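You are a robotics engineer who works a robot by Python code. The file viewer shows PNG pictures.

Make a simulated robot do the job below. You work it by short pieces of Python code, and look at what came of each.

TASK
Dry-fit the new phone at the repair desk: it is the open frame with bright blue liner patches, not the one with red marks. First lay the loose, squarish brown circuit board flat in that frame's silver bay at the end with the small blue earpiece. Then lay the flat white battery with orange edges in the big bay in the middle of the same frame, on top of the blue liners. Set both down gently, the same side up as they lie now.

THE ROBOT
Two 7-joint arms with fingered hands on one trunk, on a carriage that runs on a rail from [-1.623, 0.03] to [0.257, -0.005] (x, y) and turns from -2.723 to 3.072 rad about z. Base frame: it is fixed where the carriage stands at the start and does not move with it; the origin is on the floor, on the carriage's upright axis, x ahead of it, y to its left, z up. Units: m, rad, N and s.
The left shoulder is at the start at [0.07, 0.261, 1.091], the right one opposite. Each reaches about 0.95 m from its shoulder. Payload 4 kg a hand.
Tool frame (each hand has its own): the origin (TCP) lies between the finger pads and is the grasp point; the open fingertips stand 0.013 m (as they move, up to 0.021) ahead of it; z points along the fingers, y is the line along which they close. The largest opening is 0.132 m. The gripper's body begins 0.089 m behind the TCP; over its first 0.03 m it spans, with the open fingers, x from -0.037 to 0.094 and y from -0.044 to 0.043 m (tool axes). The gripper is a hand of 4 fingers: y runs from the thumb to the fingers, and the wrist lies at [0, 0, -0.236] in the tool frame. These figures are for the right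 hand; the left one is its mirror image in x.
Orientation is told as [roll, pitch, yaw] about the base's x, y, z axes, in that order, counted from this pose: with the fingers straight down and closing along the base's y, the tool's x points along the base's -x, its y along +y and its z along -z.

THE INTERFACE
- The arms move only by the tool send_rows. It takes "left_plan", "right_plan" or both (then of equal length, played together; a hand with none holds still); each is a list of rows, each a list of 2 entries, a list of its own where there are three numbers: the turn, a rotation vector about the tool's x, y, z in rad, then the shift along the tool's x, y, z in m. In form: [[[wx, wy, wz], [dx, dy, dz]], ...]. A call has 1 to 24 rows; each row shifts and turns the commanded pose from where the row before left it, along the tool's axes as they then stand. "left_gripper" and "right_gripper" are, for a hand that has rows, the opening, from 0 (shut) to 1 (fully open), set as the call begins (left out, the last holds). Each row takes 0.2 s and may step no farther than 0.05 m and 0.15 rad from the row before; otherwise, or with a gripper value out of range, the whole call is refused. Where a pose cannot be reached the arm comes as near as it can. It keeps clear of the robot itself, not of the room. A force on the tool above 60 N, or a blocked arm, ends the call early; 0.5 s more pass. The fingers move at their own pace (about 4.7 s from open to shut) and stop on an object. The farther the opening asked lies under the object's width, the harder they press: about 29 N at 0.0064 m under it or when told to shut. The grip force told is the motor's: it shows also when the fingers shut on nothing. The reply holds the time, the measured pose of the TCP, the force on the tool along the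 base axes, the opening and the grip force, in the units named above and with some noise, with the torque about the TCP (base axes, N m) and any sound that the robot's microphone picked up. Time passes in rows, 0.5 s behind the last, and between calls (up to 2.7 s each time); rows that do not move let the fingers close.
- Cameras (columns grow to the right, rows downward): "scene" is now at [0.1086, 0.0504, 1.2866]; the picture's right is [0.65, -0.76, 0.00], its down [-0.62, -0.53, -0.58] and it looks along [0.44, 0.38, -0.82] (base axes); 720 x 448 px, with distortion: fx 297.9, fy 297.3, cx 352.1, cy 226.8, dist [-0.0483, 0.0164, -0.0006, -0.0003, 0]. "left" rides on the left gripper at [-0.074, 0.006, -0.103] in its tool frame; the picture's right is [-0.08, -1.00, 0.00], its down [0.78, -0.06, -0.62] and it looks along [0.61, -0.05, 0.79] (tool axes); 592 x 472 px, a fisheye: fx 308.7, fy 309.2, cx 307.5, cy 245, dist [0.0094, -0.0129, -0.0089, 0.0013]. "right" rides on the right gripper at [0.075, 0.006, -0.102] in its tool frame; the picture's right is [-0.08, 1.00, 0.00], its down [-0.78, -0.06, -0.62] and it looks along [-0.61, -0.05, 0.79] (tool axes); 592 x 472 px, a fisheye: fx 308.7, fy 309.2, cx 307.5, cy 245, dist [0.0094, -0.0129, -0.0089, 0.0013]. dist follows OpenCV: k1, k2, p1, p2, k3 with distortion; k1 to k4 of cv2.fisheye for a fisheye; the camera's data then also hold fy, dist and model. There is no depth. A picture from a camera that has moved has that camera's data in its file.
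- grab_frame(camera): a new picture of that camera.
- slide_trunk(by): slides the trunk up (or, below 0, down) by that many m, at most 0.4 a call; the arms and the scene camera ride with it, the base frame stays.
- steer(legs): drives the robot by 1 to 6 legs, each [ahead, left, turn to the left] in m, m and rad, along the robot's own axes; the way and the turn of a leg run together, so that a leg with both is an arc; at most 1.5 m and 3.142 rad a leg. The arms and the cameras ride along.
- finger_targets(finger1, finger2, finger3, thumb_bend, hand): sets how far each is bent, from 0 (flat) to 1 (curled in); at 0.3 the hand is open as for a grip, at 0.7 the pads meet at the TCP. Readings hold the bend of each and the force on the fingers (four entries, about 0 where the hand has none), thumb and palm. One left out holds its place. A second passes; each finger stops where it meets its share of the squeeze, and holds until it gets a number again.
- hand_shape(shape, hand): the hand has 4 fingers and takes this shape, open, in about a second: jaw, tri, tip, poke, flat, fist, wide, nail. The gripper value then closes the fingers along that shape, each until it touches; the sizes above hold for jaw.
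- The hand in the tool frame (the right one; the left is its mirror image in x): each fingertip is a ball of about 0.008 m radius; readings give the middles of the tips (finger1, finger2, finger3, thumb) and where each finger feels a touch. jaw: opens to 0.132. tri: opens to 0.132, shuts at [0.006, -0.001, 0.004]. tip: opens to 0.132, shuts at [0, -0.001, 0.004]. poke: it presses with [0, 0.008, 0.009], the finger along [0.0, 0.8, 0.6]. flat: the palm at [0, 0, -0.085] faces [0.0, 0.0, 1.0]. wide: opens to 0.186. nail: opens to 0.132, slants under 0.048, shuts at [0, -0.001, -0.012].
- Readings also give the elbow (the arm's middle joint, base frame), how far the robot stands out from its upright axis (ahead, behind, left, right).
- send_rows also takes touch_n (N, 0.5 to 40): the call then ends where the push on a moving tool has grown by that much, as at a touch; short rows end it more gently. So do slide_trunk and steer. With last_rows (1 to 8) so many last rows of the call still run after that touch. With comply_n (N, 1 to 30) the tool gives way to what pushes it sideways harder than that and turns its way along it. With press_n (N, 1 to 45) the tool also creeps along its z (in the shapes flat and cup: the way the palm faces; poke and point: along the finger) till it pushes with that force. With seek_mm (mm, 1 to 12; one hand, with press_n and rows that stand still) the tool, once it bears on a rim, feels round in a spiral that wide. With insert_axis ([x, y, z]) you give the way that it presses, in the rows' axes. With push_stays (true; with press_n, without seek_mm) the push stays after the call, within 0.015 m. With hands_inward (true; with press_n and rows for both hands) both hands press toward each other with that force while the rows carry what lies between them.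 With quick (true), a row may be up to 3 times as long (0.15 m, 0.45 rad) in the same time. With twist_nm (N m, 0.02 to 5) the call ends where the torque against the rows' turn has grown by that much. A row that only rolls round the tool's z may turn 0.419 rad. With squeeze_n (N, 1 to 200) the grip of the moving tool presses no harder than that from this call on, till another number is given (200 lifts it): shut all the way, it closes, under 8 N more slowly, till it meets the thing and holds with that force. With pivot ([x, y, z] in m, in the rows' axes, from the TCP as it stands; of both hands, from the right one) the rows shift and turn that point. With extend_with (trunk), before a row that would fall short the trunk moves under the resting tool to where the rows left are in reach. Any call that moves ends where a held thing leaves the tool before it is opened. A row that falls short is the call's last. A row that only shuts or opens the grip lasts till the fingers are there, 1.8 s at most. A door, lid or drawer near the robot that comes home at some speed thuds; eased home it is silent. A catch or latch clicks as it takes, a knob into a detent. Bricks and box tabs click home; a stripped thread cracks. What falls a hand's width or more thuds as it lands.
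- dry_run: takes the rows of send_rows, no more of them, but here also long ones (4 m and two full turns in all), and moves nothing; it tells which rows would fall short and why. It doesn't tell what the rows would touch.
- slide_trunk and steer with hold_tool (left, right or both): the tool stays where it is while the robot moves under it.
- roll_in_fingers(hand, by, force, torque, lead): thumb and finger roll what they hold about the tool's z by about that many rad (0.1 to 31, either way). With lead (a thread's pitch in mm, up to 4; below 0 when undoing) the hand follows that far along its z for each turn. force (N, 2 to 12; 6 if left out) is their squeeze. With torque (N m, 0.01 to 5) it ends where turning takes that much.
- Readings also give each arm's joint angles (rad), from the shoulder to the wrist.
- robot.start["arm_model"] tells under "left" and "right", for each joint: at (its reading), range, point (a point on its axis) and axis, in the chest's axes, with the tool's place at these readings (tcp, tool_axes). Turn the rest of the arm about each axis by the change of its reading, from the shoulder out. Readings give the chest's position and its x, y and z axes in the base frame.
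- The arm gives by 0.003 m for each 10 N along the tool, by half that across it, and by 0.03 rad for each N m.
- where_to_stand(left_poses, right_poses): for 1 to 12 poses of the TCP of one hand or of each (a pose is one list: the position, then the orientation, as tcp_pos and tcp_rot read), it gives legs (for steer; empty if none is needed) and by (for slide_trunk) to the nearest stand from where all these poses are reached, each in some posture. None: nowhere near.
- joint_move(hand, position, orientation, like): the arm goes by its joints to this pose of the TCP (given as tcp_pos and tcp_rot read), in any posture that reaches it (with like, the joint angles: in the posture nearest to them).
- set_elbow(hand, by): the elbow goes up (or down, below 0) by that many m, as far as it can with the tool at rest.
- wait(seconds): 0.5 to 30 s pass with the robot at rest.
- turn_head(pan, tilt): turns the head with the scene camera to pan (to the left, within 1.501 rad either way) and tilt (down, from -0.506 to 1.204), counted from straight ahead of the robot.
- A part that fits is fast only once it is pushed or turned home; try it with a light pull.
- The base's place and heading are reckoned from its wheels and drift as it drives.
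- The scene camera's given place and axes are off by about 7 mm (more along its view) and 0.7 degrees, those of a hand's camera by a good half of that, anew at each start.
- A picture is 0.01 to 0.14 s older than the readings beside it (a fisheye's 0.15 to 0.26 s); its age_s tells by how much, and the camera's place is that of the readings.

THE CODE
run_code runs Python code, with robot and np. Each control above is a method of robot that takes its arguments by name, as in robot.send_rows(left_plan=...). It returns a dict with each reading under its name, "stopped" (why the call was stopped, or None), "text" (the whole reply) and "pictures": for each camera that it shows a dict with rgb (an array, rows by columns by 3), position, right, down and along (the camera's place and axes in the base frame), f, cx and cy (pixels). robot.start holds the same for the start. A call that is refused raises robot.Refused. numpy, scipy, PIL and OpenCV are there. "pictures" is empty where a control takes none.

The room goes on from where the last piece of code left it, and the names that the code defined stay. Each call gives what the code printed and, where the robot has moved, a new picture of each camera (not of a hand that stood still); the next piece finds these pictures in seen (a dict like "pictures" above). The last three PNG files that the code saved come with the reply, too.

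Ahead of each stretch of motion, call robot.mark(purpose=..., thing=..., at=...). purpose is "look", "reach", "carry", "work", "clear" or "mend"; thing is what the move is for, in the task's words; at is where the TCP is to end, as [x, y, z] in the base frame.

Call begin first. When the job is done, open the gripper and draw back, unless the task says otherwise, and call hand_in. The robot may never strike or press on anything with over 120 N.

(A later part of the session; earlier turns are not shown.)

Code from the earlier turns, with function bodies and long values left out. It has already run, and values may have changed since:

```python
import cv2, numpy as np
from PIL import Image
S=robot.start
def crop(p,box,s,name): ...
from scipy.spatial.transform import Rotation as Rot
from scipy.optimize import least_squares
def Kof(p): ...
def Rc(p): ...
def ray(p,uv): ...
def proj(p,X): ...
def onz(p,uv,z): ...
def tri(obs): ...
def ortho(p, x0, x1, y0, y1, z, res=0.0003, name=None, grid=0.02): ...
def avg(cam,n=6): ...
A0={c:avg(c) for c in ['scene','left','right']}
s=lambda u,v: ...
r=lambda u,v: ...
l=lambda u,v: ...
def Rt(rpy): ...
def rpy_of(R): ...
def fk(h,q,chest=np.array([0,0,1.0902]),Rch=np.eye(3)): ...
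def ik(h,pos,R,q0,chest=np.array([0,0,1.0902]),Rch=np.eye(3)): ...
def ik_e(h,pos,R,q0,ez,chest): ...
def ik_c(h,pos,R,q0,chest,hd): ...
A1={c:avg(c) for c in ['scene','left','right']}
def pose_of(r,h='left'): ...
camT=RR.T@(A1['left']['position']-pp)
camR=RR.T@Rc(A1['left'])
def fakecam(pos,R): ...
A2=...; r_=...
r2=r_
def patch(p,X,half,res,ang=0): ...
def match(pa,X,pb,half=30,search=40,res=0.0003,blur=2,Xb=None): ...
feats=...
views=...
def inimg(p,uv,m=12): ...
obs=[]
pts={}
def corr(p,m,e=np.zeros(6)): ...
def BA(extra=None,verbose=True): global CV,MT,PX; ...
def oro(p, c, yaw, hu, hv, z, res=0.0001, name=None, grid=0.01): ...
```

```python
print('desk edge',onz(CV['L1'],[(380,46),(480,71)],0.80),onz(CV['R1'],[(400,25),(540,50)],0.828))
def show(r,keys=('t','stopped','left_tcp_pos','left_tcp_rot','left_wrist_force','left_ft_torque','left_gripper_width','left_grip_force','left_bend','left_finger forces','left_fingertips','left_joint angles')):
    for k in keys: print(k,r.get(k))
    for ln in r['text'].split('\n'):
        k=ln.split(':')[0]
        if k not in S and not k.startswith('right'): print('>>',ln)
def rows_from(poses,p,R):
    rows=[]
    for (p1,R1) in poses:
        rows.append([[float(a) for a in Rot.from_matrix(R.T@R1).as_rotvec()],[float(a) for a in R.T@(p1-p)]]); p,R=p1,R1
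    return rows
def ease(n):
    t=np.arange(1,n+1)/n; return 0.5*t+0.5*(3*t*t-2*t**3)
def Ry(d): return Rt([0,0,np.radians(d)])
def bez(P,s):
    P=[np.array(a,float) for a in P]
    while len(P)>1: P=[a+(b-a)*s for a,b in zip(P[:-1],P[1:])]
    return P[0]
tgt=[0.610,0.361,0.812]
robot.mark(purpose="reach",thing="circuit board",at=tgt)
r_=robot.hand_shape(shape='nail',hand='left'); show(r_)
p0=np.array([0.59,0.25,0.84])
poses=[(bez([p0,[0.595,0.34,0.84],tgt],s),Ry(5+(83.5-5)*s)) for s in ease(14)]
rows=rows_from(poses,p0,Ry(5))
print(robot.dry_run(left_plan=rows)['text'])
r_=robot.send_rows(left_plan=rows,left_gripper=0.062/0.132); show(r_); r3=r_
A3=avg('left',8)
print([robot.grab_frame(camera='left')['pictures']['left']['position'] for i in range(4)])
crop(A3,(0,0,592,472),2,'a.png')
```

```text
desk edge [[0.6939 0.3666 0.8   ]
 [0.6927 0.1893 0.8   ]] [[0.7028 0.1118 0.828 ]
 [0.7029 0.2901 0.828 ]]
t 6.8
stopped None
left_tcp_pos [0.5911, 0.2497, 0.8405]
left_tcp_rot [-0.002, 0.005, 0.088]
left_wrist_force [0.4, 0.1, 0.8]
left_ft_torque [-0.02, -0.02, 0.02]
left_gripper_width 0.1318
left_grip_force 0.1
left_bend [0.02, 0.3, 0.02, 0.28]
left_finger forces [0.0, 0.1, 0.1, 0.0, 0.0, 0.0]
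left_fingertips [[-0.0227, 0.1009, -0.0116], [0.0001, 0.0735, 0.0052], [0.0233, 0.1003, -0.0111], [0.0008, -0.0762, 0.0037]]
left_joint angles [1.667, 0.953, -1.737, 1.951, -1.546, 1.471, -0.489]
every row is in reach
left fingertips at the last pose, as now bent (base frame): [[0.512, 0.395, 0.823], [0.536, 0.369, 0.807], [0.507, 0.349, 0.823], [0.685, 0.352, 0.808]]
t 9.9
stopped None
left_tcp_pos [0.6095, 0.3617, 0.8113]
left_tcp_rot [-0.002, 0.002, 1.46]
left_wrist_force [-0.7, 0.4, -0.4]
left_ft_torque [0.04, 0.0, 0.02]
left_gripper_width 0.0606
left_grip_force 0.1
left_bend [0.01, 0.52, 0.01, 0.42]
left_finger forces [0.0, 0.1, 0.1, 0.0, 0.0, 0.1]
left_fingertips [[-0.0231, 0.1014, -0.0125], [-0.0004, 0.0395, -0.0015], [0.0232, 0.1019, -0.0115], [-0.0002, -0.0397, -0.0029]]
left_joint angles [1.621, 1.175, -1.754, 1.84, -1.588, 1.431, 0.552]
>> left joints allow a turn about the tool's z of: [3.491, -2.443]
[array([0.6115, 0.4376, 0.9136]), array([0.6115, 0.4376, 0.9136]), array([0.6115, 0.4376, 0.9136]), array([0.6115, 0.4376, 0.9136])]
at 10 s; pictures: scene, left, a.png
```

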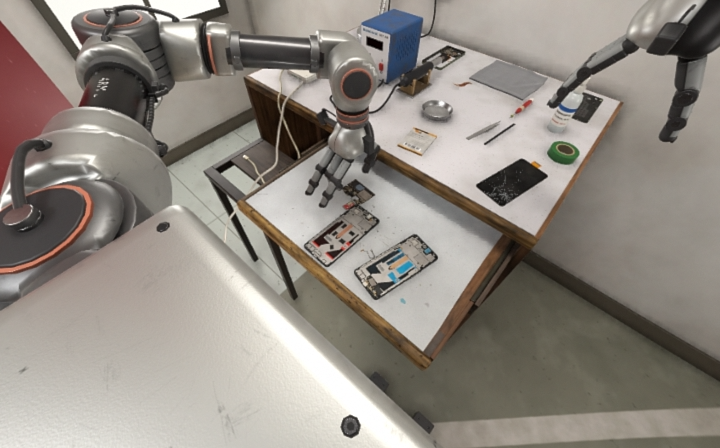

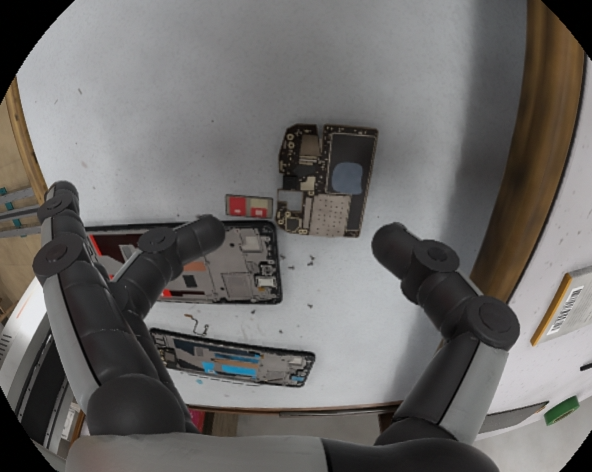

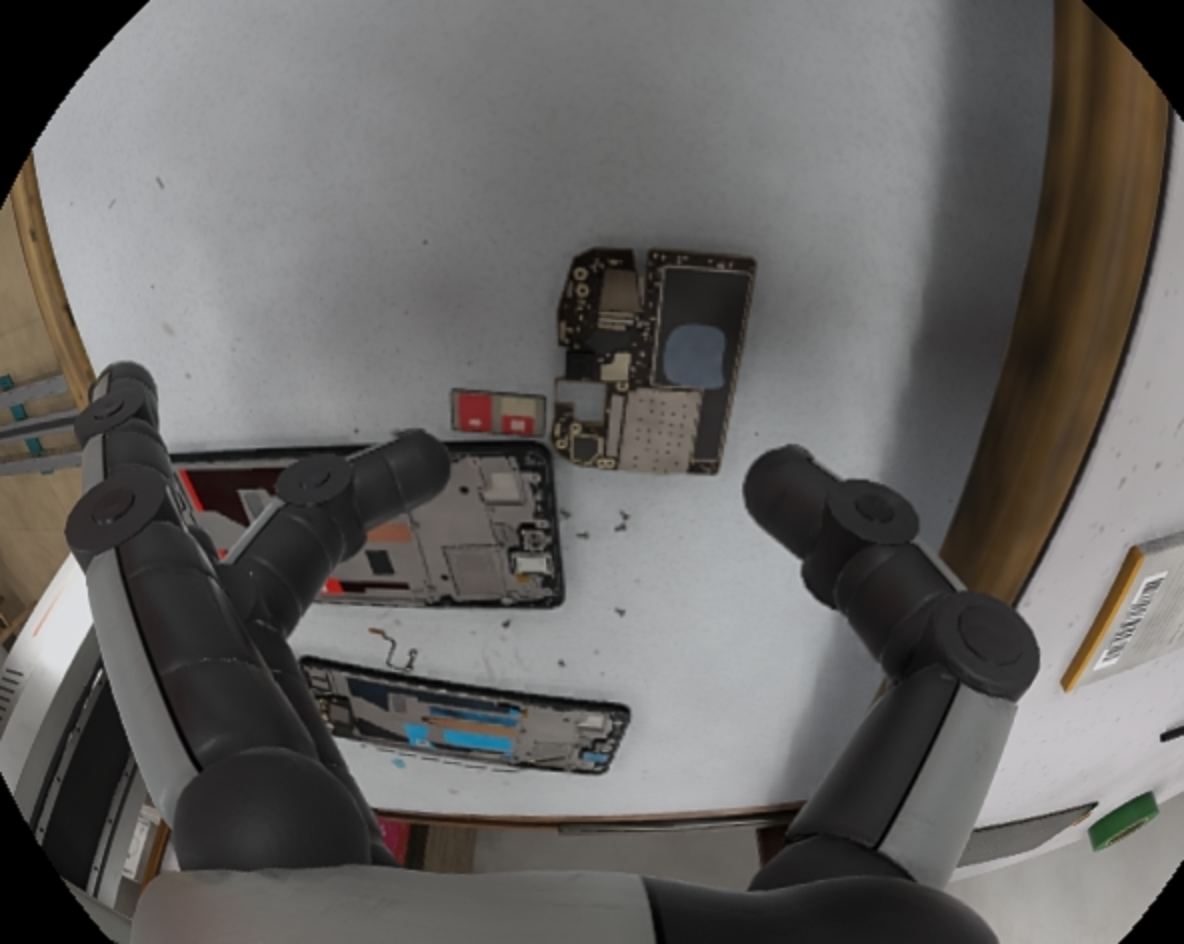

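```python
def addview(vn,p,cam='left',ref='L2',keys=None,thr=0.8,blur=1.5,search=25):
    views[vn]=(p,cam,1); pc=corr(p,MT[cam]); out=[]
    for k in (keys or PX):
        o=[o for o in obs if o[0]==k and o[1]==ref]
        if not o: continue
        X=onz(CV[ref],o[0][2],PX[k][2])[0]
        if not inimg(pc,proj(pc,X)[0]): continue
        u,v=match(CV[ref],X,pc,blur=blur,search=search); out.append((k,round(v,2)))
        if v>thr: obs.append((k,vn,u,0.5))
    print(out)
obs[:]=[o for o in obs if o[0]!='rcu']
addview('L3',A3,keys=['blob','sim','flex','bcorner','bcorner2','hole','rear','liner','stain','ear'])
pc=corr(A3,MT['left'])
for k,uv in {'sp1':(212.3,120.7),'scr1':(311,260),'scr2':(309.5,305.5),'scr3':(253,311.5),'dot':(232,244.7),'bring':(290,140),'bshield':(331,215)}.items():
    X=onz(pc,uv,0.758)[0]; u,v=match(pc,X,CV['L2'],half=20,search=25,blur=1.5); print(k,v)
    if v>0.8: pts[k]=X; obs.append((k,'L3',np.array(uv,float),0.5)); obs.append((k,'L2',u,0.5))
BA()
p3,R3=pose_of(r3)
def tool_pt(pc,pose,uv,x):
    p,R=pose; o=R.T@(pc['position']-p); d=ray(pc,uv)@R; return o+d*((x-o[0])/d[:,0])[:,None]
print('knuckle',tool_pt(CV['L3'],(p3,R3),[(493,322),(520,325)],-0.011))
im=cv2.resize(A3['rgb'][170:330,130:500],None,fx=3,fy=3,interpolation=cv2.INTER_CUBIC); im=(255*(im/255.)**0.6).astype(np.uint8)
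for t in r3['left_fingertips'][1::2]:
    c=p3+R3@np.array(t); d=c-CV['L3']['position']; d/=np.linalg.norm(d); a=np.cross(d,[1,0,0]); a/=np.linalg.norm(a); b=np.cross(d,a)
    for th in np.linspace(0,6.28,40):
        uv=proj(CV['L3'],c+0.008*(a*np.cos(th)+b*np.sin(th)))[0]; cv2.circle(im,(int((uv[0]-130+.5)*3),int((uv[1]-170+.5)*3)),1,(0,255,0),-1)
Image.fromarray(im).save('a.png')
oro(CV['L3'],(0.615,0.358),-6.5,0.04,0.048,0.759,name='b.png')
crop((255*(A3['rgb']/255.)**0.7).astype(np.uint8),(140,310,330,400),6,'c.png')
```

```text
[('blob', 0.89), ('sim', 0.9), ('flex', 0.92), ('bcorner', 0.97), ('bcorner2', 0.96), ('hole', 0.83), ('rear', 0.89), ('liner', 0), ('stain', 0), ('ear', 0)]
sp1 0.761859655380249
scr1 0.9233091473579407
scr2 0.8855246305465698
scr3 0.923803448677063
dot 0.7581205368041992
bring 0.9764934778213501
bshield 0.8116472959518433
{'left': array([-0.0061,  0.0004,  0.006 ,  0.0018, -0.0017, -0.0008]), 'right': array([-0.0023, -0.0072,  0.0016,  0.0039,  0.0043,  0.0022]), 'scene': array([ 0.0137, -0.0061, -0.0089,  0.0061, -0.0003,  0.0002])} [-0.001  0.   ] 67.90469873589063
L0 14 0.19 [ 0.0009 -0.0002  0.0001  0.0001  0.0003 -0.0001]
R0 11 0.14 [-0.0004 -0.0001 -0.0001  0.     -0.0002  0.0001]
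S0 16 0.18 [-0.      0.      0.0001 -0.0001 -0.      0.    ]
L1 20 0.16 [-0.0011  0.0002  0.0003 -0.     -0.0003  0.0001]
R1 6 0.32 [ 0.0003 -0.     -0.0001  0.0001  0.0003 -0.0001]
S1 19 0.22 [ 0.0001 -0.0001 -0.      0.0001 -0.     -0.    ]
L2 21 0.18 [ 0.     -0.0002  0.0015 -0.     -0.0001 -0.0006]
L3 12 0.29 [-0.0004 -0.     -0.0079 -0.0001  0.0001  0.0005]
bcorner [0.6473 0.3905 0.758 ]
bcorner2 [0.6399 0.3215 0.7583]
bflex [0.8228 0.3365 0.8327]
blob [0.6323 0.3623 0.7597]
bring [0.6028 0.3865 0.7586]
bshield [0.6235 0.3391 0.7597]
code [0.7618 0.3082 0.8329]
crack [0.7663 0.0807 0.8304]
cu [0.5465 0.1676 0.759 ]
dark [0.4752 0.2008 0.7591]
ear [0.5866 0.1391 0.761 ]
flex [0.5056 0.231  0.7574]
hole [0.6016 0.35   0.7584]
liner [0.5134 0.1628 0.7593]
liner2 [0.4945 0.161  0.7596]
rdiam [0.4664 0.2934 0.7591]
rear [0.5778 0.2887 0.7621]
rsq [0.5187 0.2819 0.7591]
rsq2 [0.4965 0.312  0.7607]
sc1 [0.7332 0.0715 0.828 ]
sc2 [0.75   0.1378 0.829 ]
scr1 [0.61   0.3022 0.7575]
scr2 [0.6067 0.2551 0.7576]
scr3 [0.5616 0.2503 0.7583]
sim [0.5698 0.3477 0.7576]
stain [0.4674 0.115  0.757 ]
tab [0.9057 0.0648 0.8293]
knuckle [[-0.011  -0.0582 -0.0528]
 [-0.011  -0.0692 -0.055 ]]
at 10 s; pictures: a.png, b.png, c.png
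```

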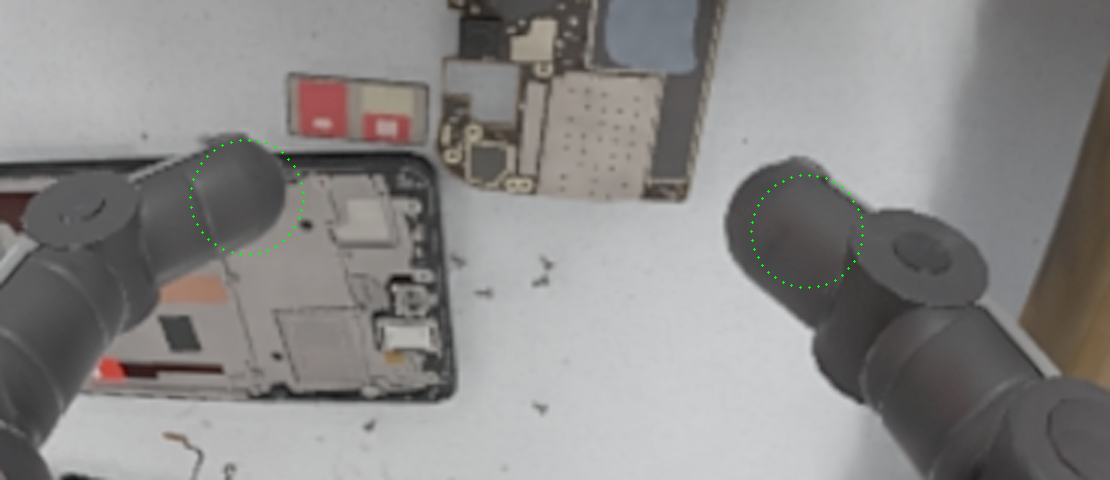

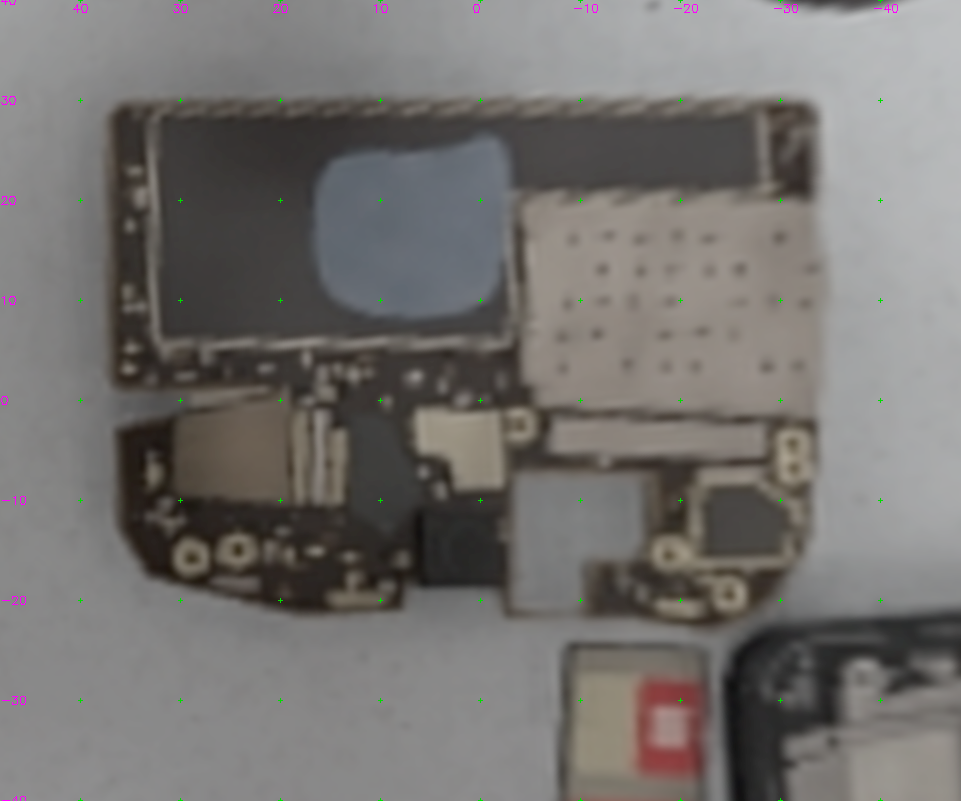

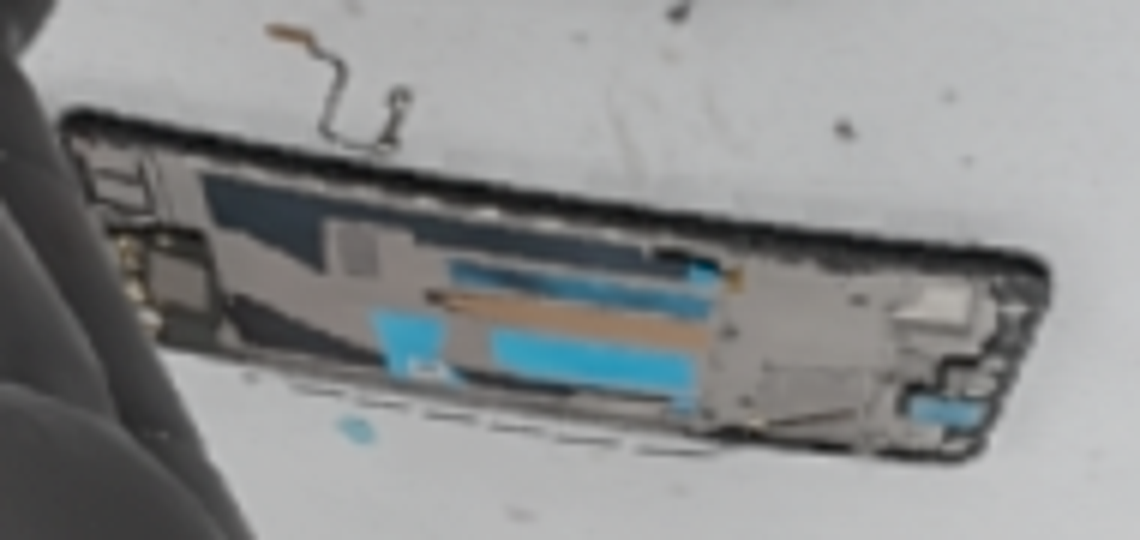

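```python
A3b=avg('left',8); print(A3b['position'],A3['position'],A3b['right'],A3['right'],A3b['age_s'])
g1=cv2.cvtColor(A3['rgb'],cv2.COLOR_RGB2GRAY).astype(np.float32); g2=cv2.cvtColor(A3b['rgb'],cv2.COLOR_RGB2GRAY).astype(np.float32)
for (x0,y0,x1,y1) in [(270,115,385,240),(180,320,330,395),(370,215,470,290),(130,210,230,280)]:
    print(cv2.phaseCorrelate(g1[y0:y1,x0:x1].copy(),g2[y0:y1,x0:x1].copy(),cv2.createHanningWindow((x1-x0,y1-y0),cv2.CV_32F)))
def gam(a,g=0.6): return (255*(a/255.)**g).astype(np.uint8)
def tiles(lst,name,h=32,s=6):
    T=[]
    for p,(u,v) in lst:
        T.append(cv2.resize(gam(p['rgb'][v-h:v+h,u-h:u+h]),None,fx=s,fy=s,interpolation=cv2.INTER_CUBIC))
    Image.fromarray(np.vstack([np.hstack(T[i:i+3]) for i in range(0,len(T),3)])).save(name)
tiles([(A3b,(207,232)),(A3b,(393,244)),(A3b,(63,197)),(A1['left'],(131,177)),(A1['left'],(461,241)),(A1['left'],(145,228))],'a.png')
```

```text
[0.6115 0.4376 0.9136] [0.6115 0.4376 0.9136] [ 0.9994 -0.0342  0.0018] [ 0.9994 -0.0342  0.0018] 0.191
((-0.02368773268780444, 0.4999496112858637), 1.002601811726888)
((-0.0012990738540565872, 0.5003537933556714), 0.9983102391560872)
((-0.025659712573023796, 0.5035040950700136), 0.9963781339009603)
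((0.04285635358392881, -0.018293609976147707), 0.989521103700002)
at 10 s; pictures: a.png
```

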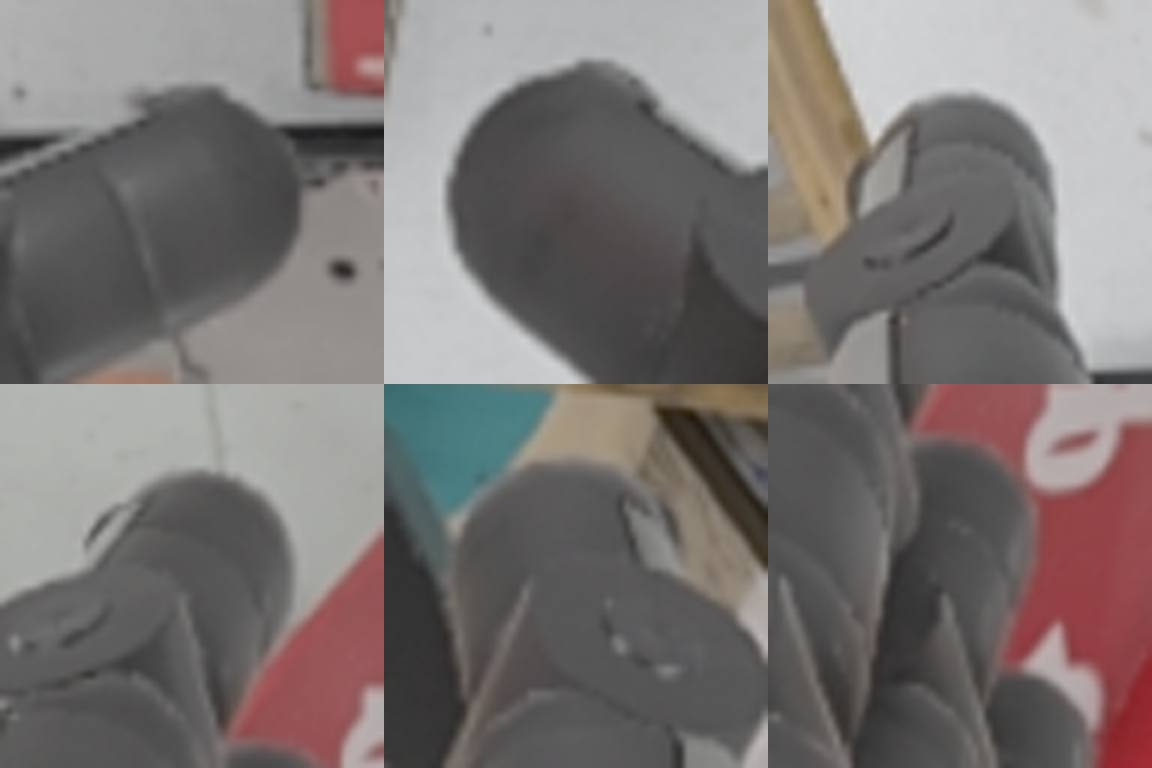

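```python
def tp(u0,v0,ox,oy,L): return [(u0-32+(x-ox+.5)/6-.5,v0-32+(y-oy+.5)/6-.5) for x,y in L]
FT=[([0,0.0395,-0.0015],0,tp(207,232,0,0,[(240,102),(275,135),(297,175),(301,205),(293,245),(270,278)])),
    ([0,-0.0397,-0.0029],1,tp(393,244,384,0,[(530,80),(490,108),(460,150),(448,200),(456,250),(478,288)])),
    ([-0.023,0.1016,-0.012],0,tp(63,197,768,0,[(915,106),(955,94),(1000,106),(1035,140),(1052,185)])),
    ([-0.023,0.074,0.005],0,tp(131,177,0,384,[(165,482),(205,471),(250,486),(280,520),(293,570)])),
    ([0,-0.076,0.004],1,tp(461,241,384,384,[(452,560),(470,505),(520,468),(570,460),(615,470)])),
    ([0,0.074,0.005],0,tp(145,228,768,384,[(950,439),(995,452),(1025,485),(1035,520)])),
    ([0.023,0.074,0.005],0,tp(145,228,768,384,[(1035,672),(1070,688),(1092,725)]))]
Ts=[];Rs=[]
for p,r in [(A0['left'],S),(A2,r2),(A3,r3)]:
    pp,RR=pose_of(r); Ts.append(RR.T@(p['position']-pp)); Rs.append(RR.T@Rc(p))
Ts.append(camT);Rs.append(camR); print(np.array(Ts)); 
cT=np.mean(Ts,0); cR=Rot.from_matrix(Rs).mean().as_matrix(); print(cT,[Rot.from_matrix(cR.T@a).as_rotvec() for a in Rs])
toolcam=dict(A3); toolcam['position']=cT; toolcam['right'],toolcam['down'],toolcam['along']=cR.T
def ftres(m,rad):
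    c=corr(toolcam,m); out=[]
    for X,i,uv in FT:
        d=ray(c,uv); w=np.array(X)-c['position']; out.append(np.linalg.norm(np.cross(d,w),axis=1)-rad[i])
    return np.concatenate(out)
m0=MT['left'].copy()
s_=least_squares(lambda x:np.r_[ftres(x[:6],x[6:])/0.0003,(x[:3]-m0[:3])/0.002,x[3:6]/0.004],np.r_[m0,0.008,0.0095]); print(s_.x,(ftres(s_.x[:6],s_.x[6:])*1000).round(2))
RAD=s_.x[6:]
extra=lambda m,P,cv: ftres(m['left'],RAD)/0.0004
BA(extra)
oro(CV['L3'],(0.618,0.358),-6.5,0.04,0.048,0.759,name='b.png');
```

```text
[[-0.0721  0.0051 -0.1025]
 [-0.0739  0.0059 -0.1019]
 [-0.0755  0.0062 -0.1025]
 [-0.073   0.0066 -0.1016]]
[-0.0736  0.0059 -0.1021] [array([-0.0004,  0.0006, -0.0006]), array([-0.0014,  0.0004,  0.0002]), array([ 0.001 , -0.0007,  0.0011]), array([ 0.0008, -0.0004, -0.0007])]
[-0.0091  0.0009  0.0077  0.0034 -0.0022 -0.003   0.0078  0.0093] [ 0.04 -0.18  0.01  0.08  0.12  0.01  0.   -0.19 -0.19 -0.11 -0.04  0.02  0.15 -0.14 -0.56 -0.75 -0.65 -0.35  0.09  0.13 -0.   -0.15  0.28  0.42
  0.01 -0.17 -0.03  0.04  0.26  0.21 -0.01  0.41  0.78  0.47]
{'left': array([-0.0064, -0.0018,  0.0071,  0.0037, -0.0018, -0.0029]), 'right': array([-0.0024, -0.0083,  0.0032,  0.0028,  0.0055,  0.0019]), 'scene': array([ 0.0135, -0.0055, -0.0073,  0.0069, -0.0013, -0.0009])} [-0.0008  0.0005] 81.73772700951295
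L0 14 0.18 [ 0.0012 -0.0004  0.0003  0.0001  0.0004 -0.0001]
R0 11 0.12 [-0.0005  0.     -0.0001 -0.     -0.0003  0.0001]
S0 16 0.17 [-0.0001  0.0001  0.0001 -0.0001 -0.      0.    ]
L1 20 0.22 [-0.0005 -0.0003  0.0005  0.0001 -0.0001  0.0002]
R1 6 0.32 [ 0.0003 -0.0001 -0.0001  0.0001  0.0004 -0.0001]
S1 19 0.25 [ 0.0002 -0.0002 -0.      0.0002  0.     -0.    ]
L2 21 0.16 [ 0.0005 -0.0002  0.0008 -0.0001  0.0003 -0.0009]
L3 12 0.33 [-0.0009  0.     -0.0068 -0.0003 -0.0008  0.0006]
bcorner [0.649  0.3903 0.7584]
bcorner2 [0.6414 0.3208 0.7588]
bflex [0.8243 0.3355 0.8335]
blob [0.6339 0.3619 0.7601]
bring [0.6043 0.3863 0.7591]
bshield [0.6251 0.3386 0.7603]
code [0.7631 0.3071 0.8338]
crack [0.7672 0.0796 0.8312]
cu [0.5476 0.1668 0.7599]
dark [0.4762 0.2002 0.76  ]
ear [0.5875 0.1381 0.7617]
flex [0.5067 0.2303 0.7584]
hole [0.603  0.3495 0.759 ]
liner [0.5144 0.1621 0.7602]
liner2 [0.4954 0.1603 0.7605]
rdiam [0.4675 0.293  0.7601]
rear [0.5791 0.288  0.7629]
rsq [0.5199 0.2813 0.7599]
rsq2 [0.4978 0.3115 0.7616]
sc1 [0.7341 0.0704 0.8289]
sc2 [0.7511 0.1367 0.8298]
scr1 [0.6114 0.3015 0.7581]
scr2 [0.608  0.2542 0.7584]
scr3 [0.5628 0.2495 0.7591]
sim [0.5711 0.3473 0.7582]
stain [0.4683 0.1145 0.7579]
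tab [0.9066 0.0633 0.8302]
at 10 s; pictures: b.png
```

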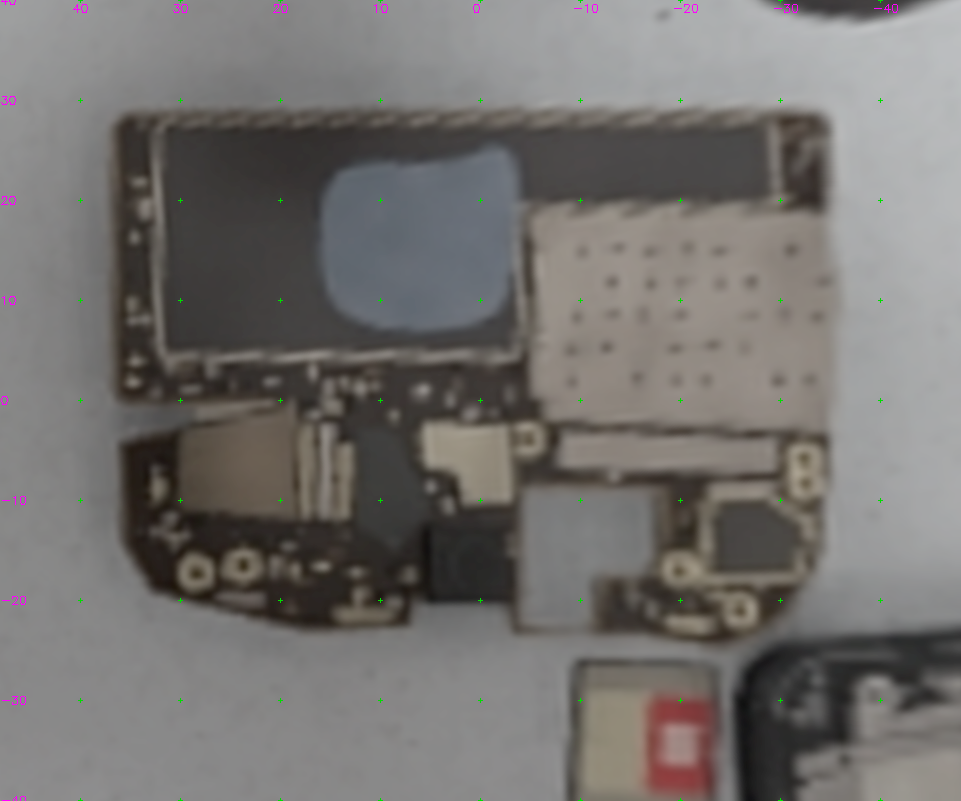

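```python
print('knuckle',tool_pt(CV['L3'],(p3,R3),[(493,322),(520,325)],-0.011),'edge',onz(CV['L1'],[(380,46)],0.81))
cmd=[np.array([0.610,0.361,0.812]),Ry(83.5)]
def go(poses,**kw):
    global r_
    rows=rows_from(poses,*cmd)
    r_=robot.send_rows(left_plan=rows,**kw); cmd[:]=[np.array(poses[-1][0]),poses[-1][1]]; show(r_); return r_
tgt=[0.6222,0.3598,0.7695]
robot.mark(purpose="reach",thing="circuit board",at=tgt)
r4=go([(bez([cmd[0],[0.6222,0.3598,0.795],tgt],s),Ry(83.5)) for s in ease(8)],touch_n=4)
A4=avg('left',8)
crop(gam(A4['rgb'],0.7),(130,110,520,340),3,'a.png')
```

```text
knuckle [[-0.011  -0.0602 -0.0541]
 [-0.011  -0.0713 -0.0562]] edge [[0.699 0.368 0.81 ]]
t 12.1
stopped None
left_tcp_pos [0.622, 0.3598, 0.7676]
left_tcp_rot [-0.002, 0.0, 1.459]
left_wrist_force [0.2, 0.2, -0.3]
left_ft_torque [0.01, 0.03, 0.02]
left_gripper_width 0.0606
left_grip_force 0.0
left_bend [0.01, 0.52, 0.01, 0.42]
left_finger forces [0.0, 0.0, 0.1, 0.0, 0.0, 0.0]
left_fingertips [[-0.0231, 0.1014, -0.0125], [-0.0004, 0.0395, -0.0015], [0.0228, 0.1029, -0.012], [-0.0002, -0.0397, -0.0029]]
left_joint angles [1.541, 1.129, -1.772, 1.775, -1.63, 1.349, 0.541]
>> left joints allow a turn about the tool's z of: [3.491, -2.443]
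at 12 s; pictures: scene, left, a.png
```

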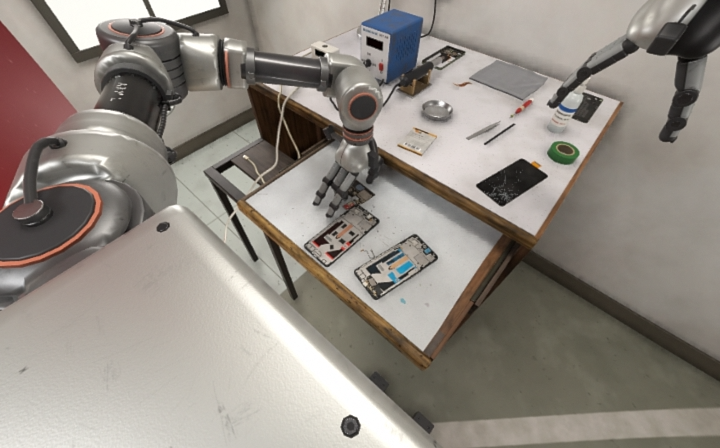

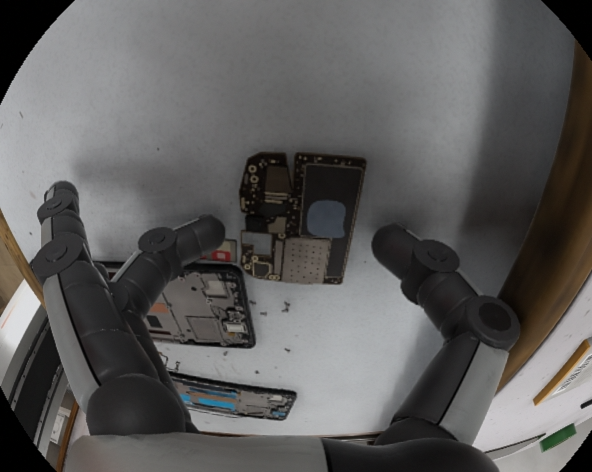

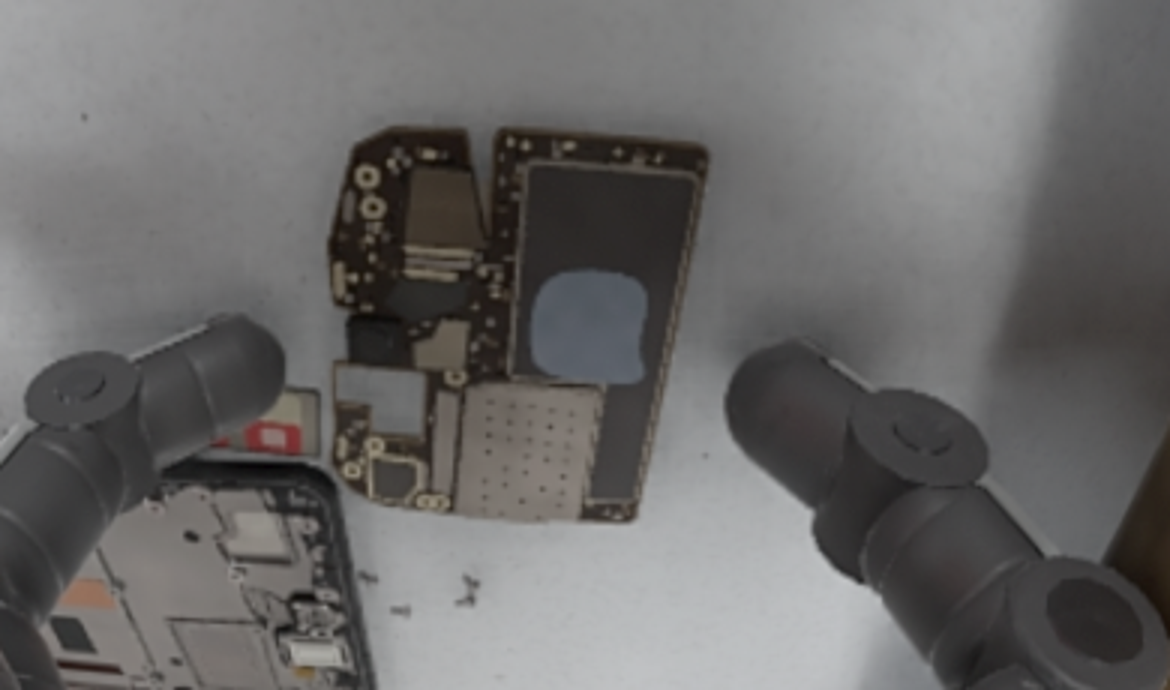

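```python
addview('L4',A4,ref='L3',keys=['blob','bcorner','bcorner2','hole','rear','scr1','scr2','scr3','bring','bshield'])
BA(extra,verbose=False); print(MT['left'],{k:PX[k] for k in ['blob','bcorner','bcorner2','scr1','hole','sim']})
oro(CV['L4'],(0.6222,0.3598),-6.5,0.045,0.048,0.759,name='b.png')
Z=[[0,0,0],[0,0,0]]
robot.mark(purpose="reach",thing="circuit board",at=[0.6222,0.3598,0.764])
r_=robot.send_rows(left_plan=[Z]*6,press_n=3); show(r_)
```

```text
[('blob', 0.95), ('bcorner', 0.99), ('bcorner2', 0.99), ('hole', 0.92), ('rear', 0.96), ('scr1', 0.96), ('scr2', 0.98), ('scr3', 0.85), ('bring', 0.97), ('bshield', 0.71)]
[-0.0091 -0.0009  0.0065  0.0036 -0.0022 -0.0029] {'blob': array([0.633 , 0.3614, 0.7602]), 'bcorner': array([0.6481, 0.3894, 0.7589]), 'bcorner2': array([0.6403, 0.3205, 0.7587]), 'scr1': array([0.6103, 0.3013, 0.7576]), 'hole': array([0.6021, 0.3492, 0.7588]), 'sim': array([0.5702, 0.3471, 0.758 ])}
t 13.4
stopped None
left_tcp_pos [0.6219, 0.3591, 0.7678]
left_tcp_rot [-0.005, 0.001, 1.457]
left_wrist_force [-0.8, 0.9, 2.9]
left_ft_torque [0.02, -0.05, 0.01]
left_gripper_width 0.0613
left_grip_force 0.0
left_bend [0.01, 0.52, 0.01, 0.42]
left_finger forces [0.1, 0.0, 0.0, 0.0, 2.3, 0.1]
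left_fingertips [[-0.0231, 0.1014, -0.0125], [-0.0004, 0.0395, -0.0015], [0.0228, 0.1029, -0.012], [-0.0002, -0.0397, -0.0029]]
left_joint angles [1.539, 1.129, -1.772, 1.777, -1.634, 1.346, 0.543]
>> left_mean force: [-0.38, 0.14, 2.24]
>> left_touch: [-, -, -, [0.0005, -0.0406, 0.0089]]
>> left joints allow a turn about the tool's z of: [3.491, -2.443]
at 13 s; pictures: scene, b.png
```

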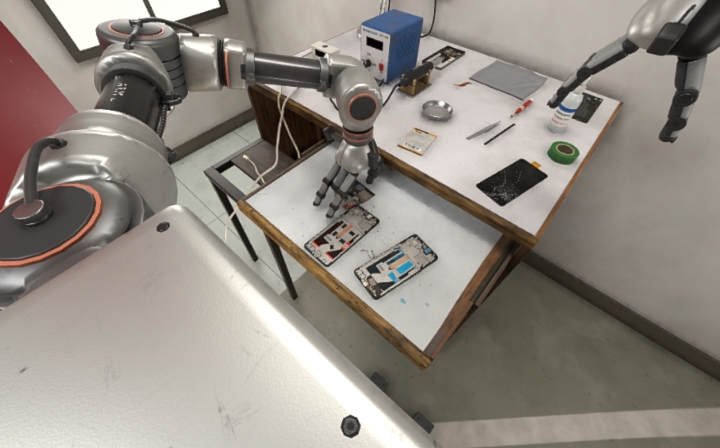

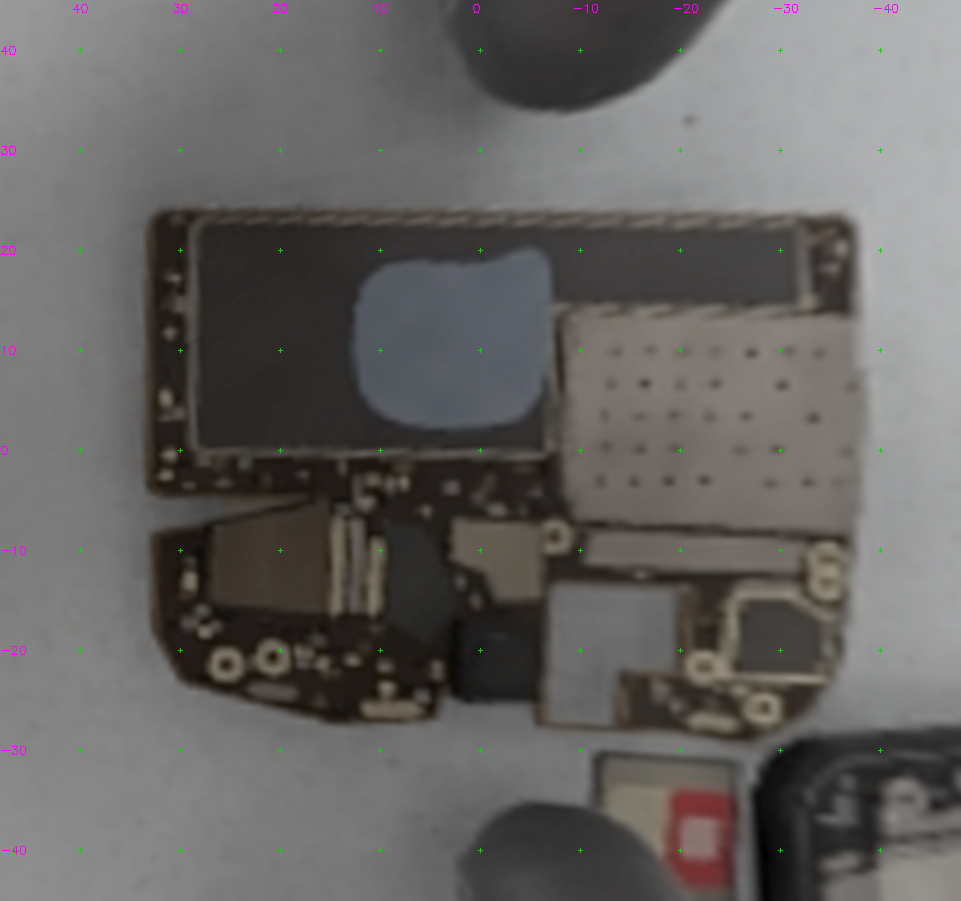

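```python
robot.mark(purpose="reach",thing="circuit board",at=[0.6222,0.3598,0.766])
r5=robot.send_rows(left_plan=[Z]*10,press_n=3,squeeze_n=5,left_gripper=0); show(r5)
A5=avg('left',8)
crop(gam(A5['rgb'],0.7),(130,110,520,340),3,'a.png')
```

```text
t 18.1
stopped None
left_tcp_pos [0.6219, 0.3591, 0.7614]
left_tcp_rot [0.006, 0.001, 1.455]
left_wrist_force [-0.5, 0.8, 2.1]
left_ft_torque [0.04, 0.29, -0.01]
left_gripper_width 0.0001
left_grip_force 2.4
left_bend [0.11, 0.76, 0.11, 0.89]
left_finger forces [1.6, 0.0, 1.6, 0.1, 0.0, 0.0]
left_fingertips [[-0.0232, 0.0928, -0.0054], [-0.0001, 0.0053, -0.0109], [0.0226, 0.0923, -0.0041], [-0.0002, -0.0097, -0.0127]]
left_joint angles [1.527, 1.121, -1.775, 1.763, -1.634, 1.34, 0.536]
>> left_mean force: [-0.22, 0.11, 1.43]
>> left_touch: [[-0.0234, 0.0929, 0.0013], -, [0.0232, 0.093, 0.0013], -]
>> left joints allow a turn about the tool's z of: [3.491, -2.443]
at 18 s; pictures: scene, left, a.png
```

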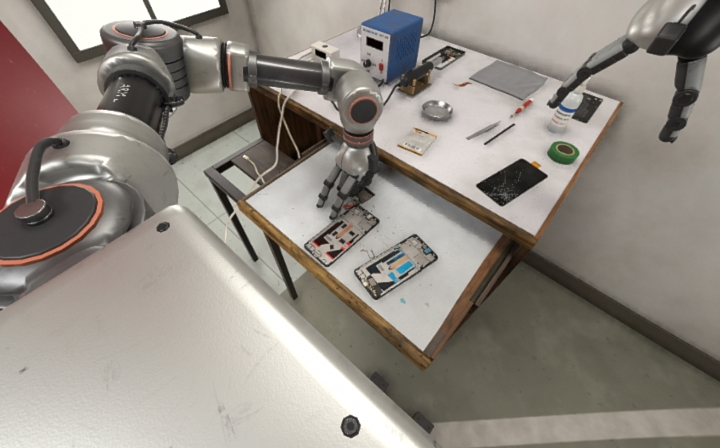

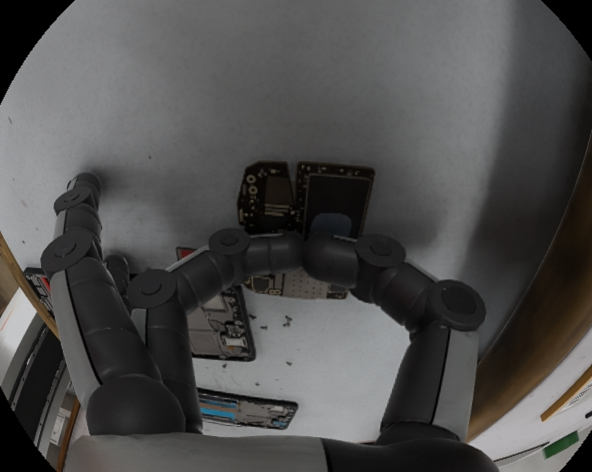

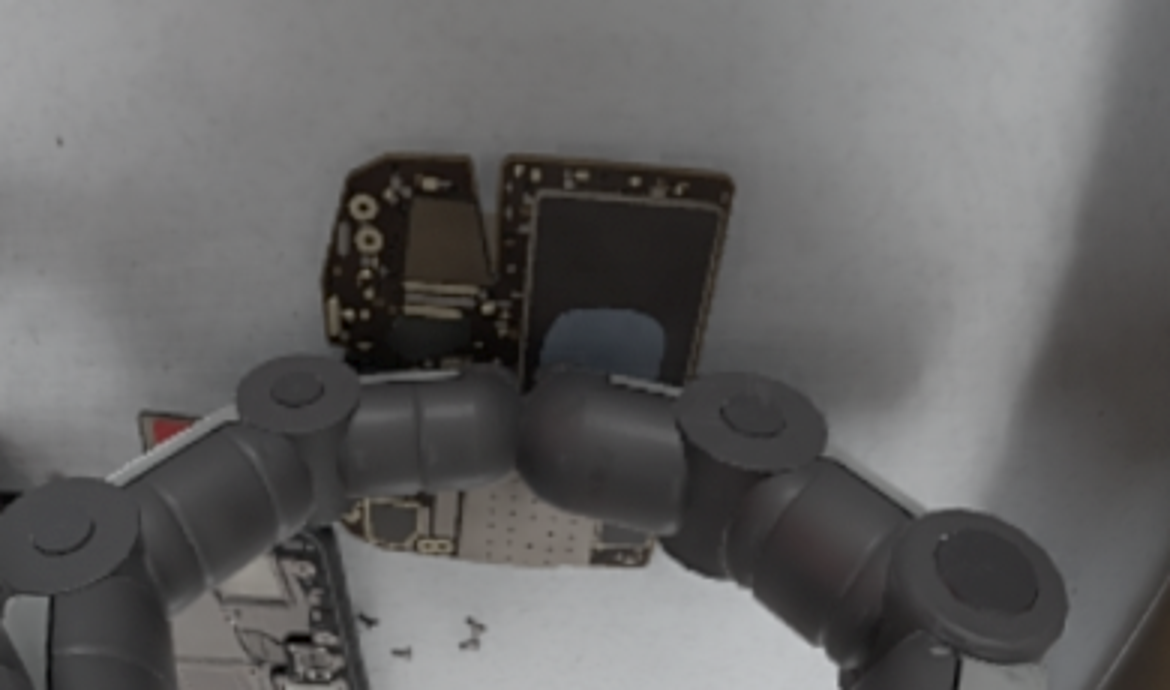

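```python
robot.mark(purpose="mend",thing="circuit board",at=[0.6212,0.3592,0.767])
cmd[:]=[np.array([0.6220,0.3595,0.7607]),Ry(83.5)]
t1=np.array([0.6214,0.3592,0.7665])
r6=go([(cmd[0]+(t1-cmd[0])*s,Ry(83.5)) for s in [0.6,1,1,1,1,1,1,1,1]],left_gripper=0.048/0.132)
A6=avg('left',8)
crop(gam(A6['rgb'],0.7),(130,110,520,340),3,'a.png')
tc=corr(toolcam,MT['left'])
def tpt(uv,x):
    d=ray(tc,uv); o=tc['position']; return o+d*((x-o[0])/d[:,0])[:,None]
print('shut joints',tpt([(229,241),(380,248)],-0.009),'0.06 joints',tpt([(157,239),(436,255)],-0.009))
```

```text
t 19.9
stopped None
left_tcp_pos [0.6212, 0.3584, 0.7646]
left_tcp_rot [-0.001, -0.002, 1.454]
left_wrist_force [-0.5, -0.1, -0.1]
left_ft_torque [0.0, 0.02, 0.01]
left_gripper_width 0.0489
left_grip_force 0.1
left_bend [0.02, 0.59, 0.01, 0.42]
left_finger forces [0.1, 0.1, 0.0, 0.0, 0.0, 0.0]
left_fingertips [[-0.023, 0.1023, -0.0118], [-0.0003, 0.0313, -0.011], [0.0226, 0.1033, -0.0114], [-0.0003, -0.0343, -0.0127]]
left_joint angles [1.532, 1.127, -1.772, 1.775, -1.637, 1.344, 0.539]
>> left_mean force: [-0.07, -0.04, 0.02]
>> left joints allow a turn about the tool's z of: [3.491, -2.443]
shut joints [[-0.009   0.0256 -0.0173]
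 [-0.009  -0.0294 -0.0165]] 0.06 joints [[-0.009   0.0537 -0.0184]
 [-0.009  -0.0517 -0.0189]]
at 20 s; pictures: scene, left, a.png
```

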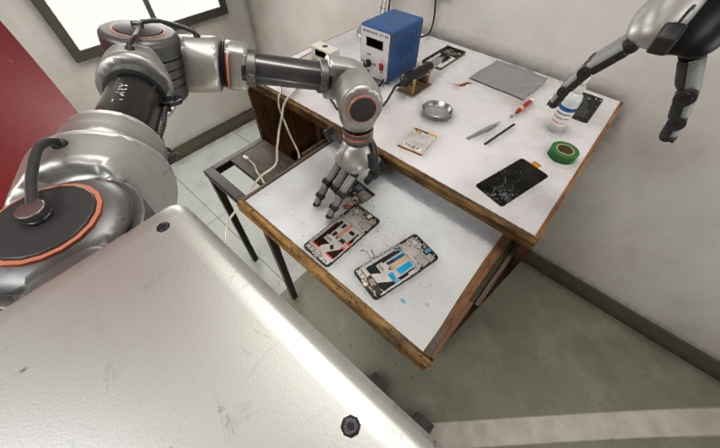

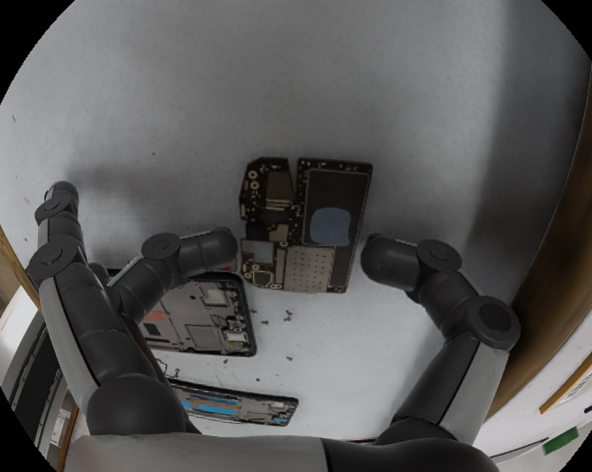

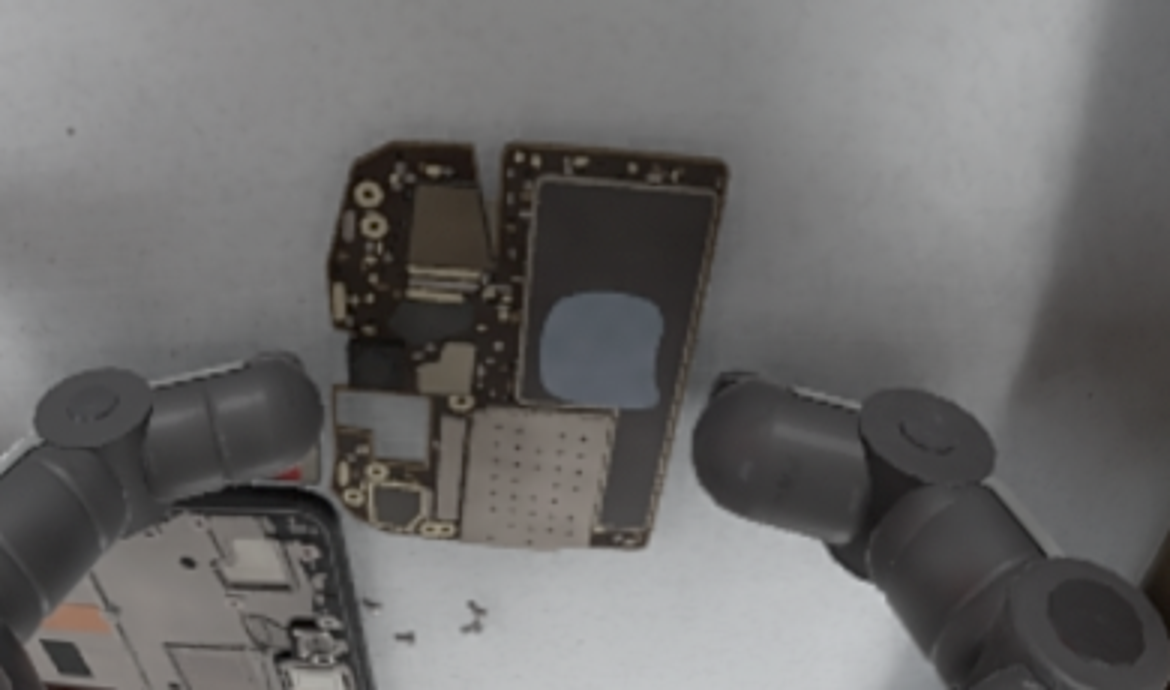

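```python
robot.mark(purpose="reach",thing="circuit board",at=[0.6212,0.3588,0.757])
r_=robot.send_rows(left_plan=[Z]*6,press_n=3); show(r_)
ff=r_['left_finger forces']
if ff[1]+ff[4]>1.2 and ff[0]+ff[2]<0.8:
    r7=robot.send_rows(left_plan=[Z]*7,press_n=3,squeeze_n=5,left_gripper=0.030/0.132); show(r7)
A7=avg('left',8)
crop(gam(A7['rgb'],0.7),(130,110,520,340),3,'a.png')
```

```text
t 21.6
stopped None
left_tcp_pos [0.6222, 0.3598, 0.7604]
left_tcp_rot [-0.001, -0.002, 1.454]
left_wrist_force [0.2, 0.1, -0.4]
left_ft_torque [0.01, 0.0, -0.02]
left_gripper_width 0.0489
left_grip_force 0.1
left_bend [0.02, 0.59, 0.01, 0.42]
left_finger forces [0.1, 0.0, 0.1, 0.0, 0.0, 0.0]
left_fingertips [[-0.023, 0.1023, -0.0118], [-0.0003, 0.0313, -0.011], [0.0226, 0.1033, -0.0114], [-0.0003, -0.0343, -0.0127]]
left_joint angles [1.522, 1.124, -1.773, 1.77, -1.642, 1.332, 0.539]
>> left_mean force: [0.08, -0.28, -0.1]
>> left joints allow a turn about the tool's z of: [3.491, -2.443]
at 22 s; pictures: scene, left, a.png
```

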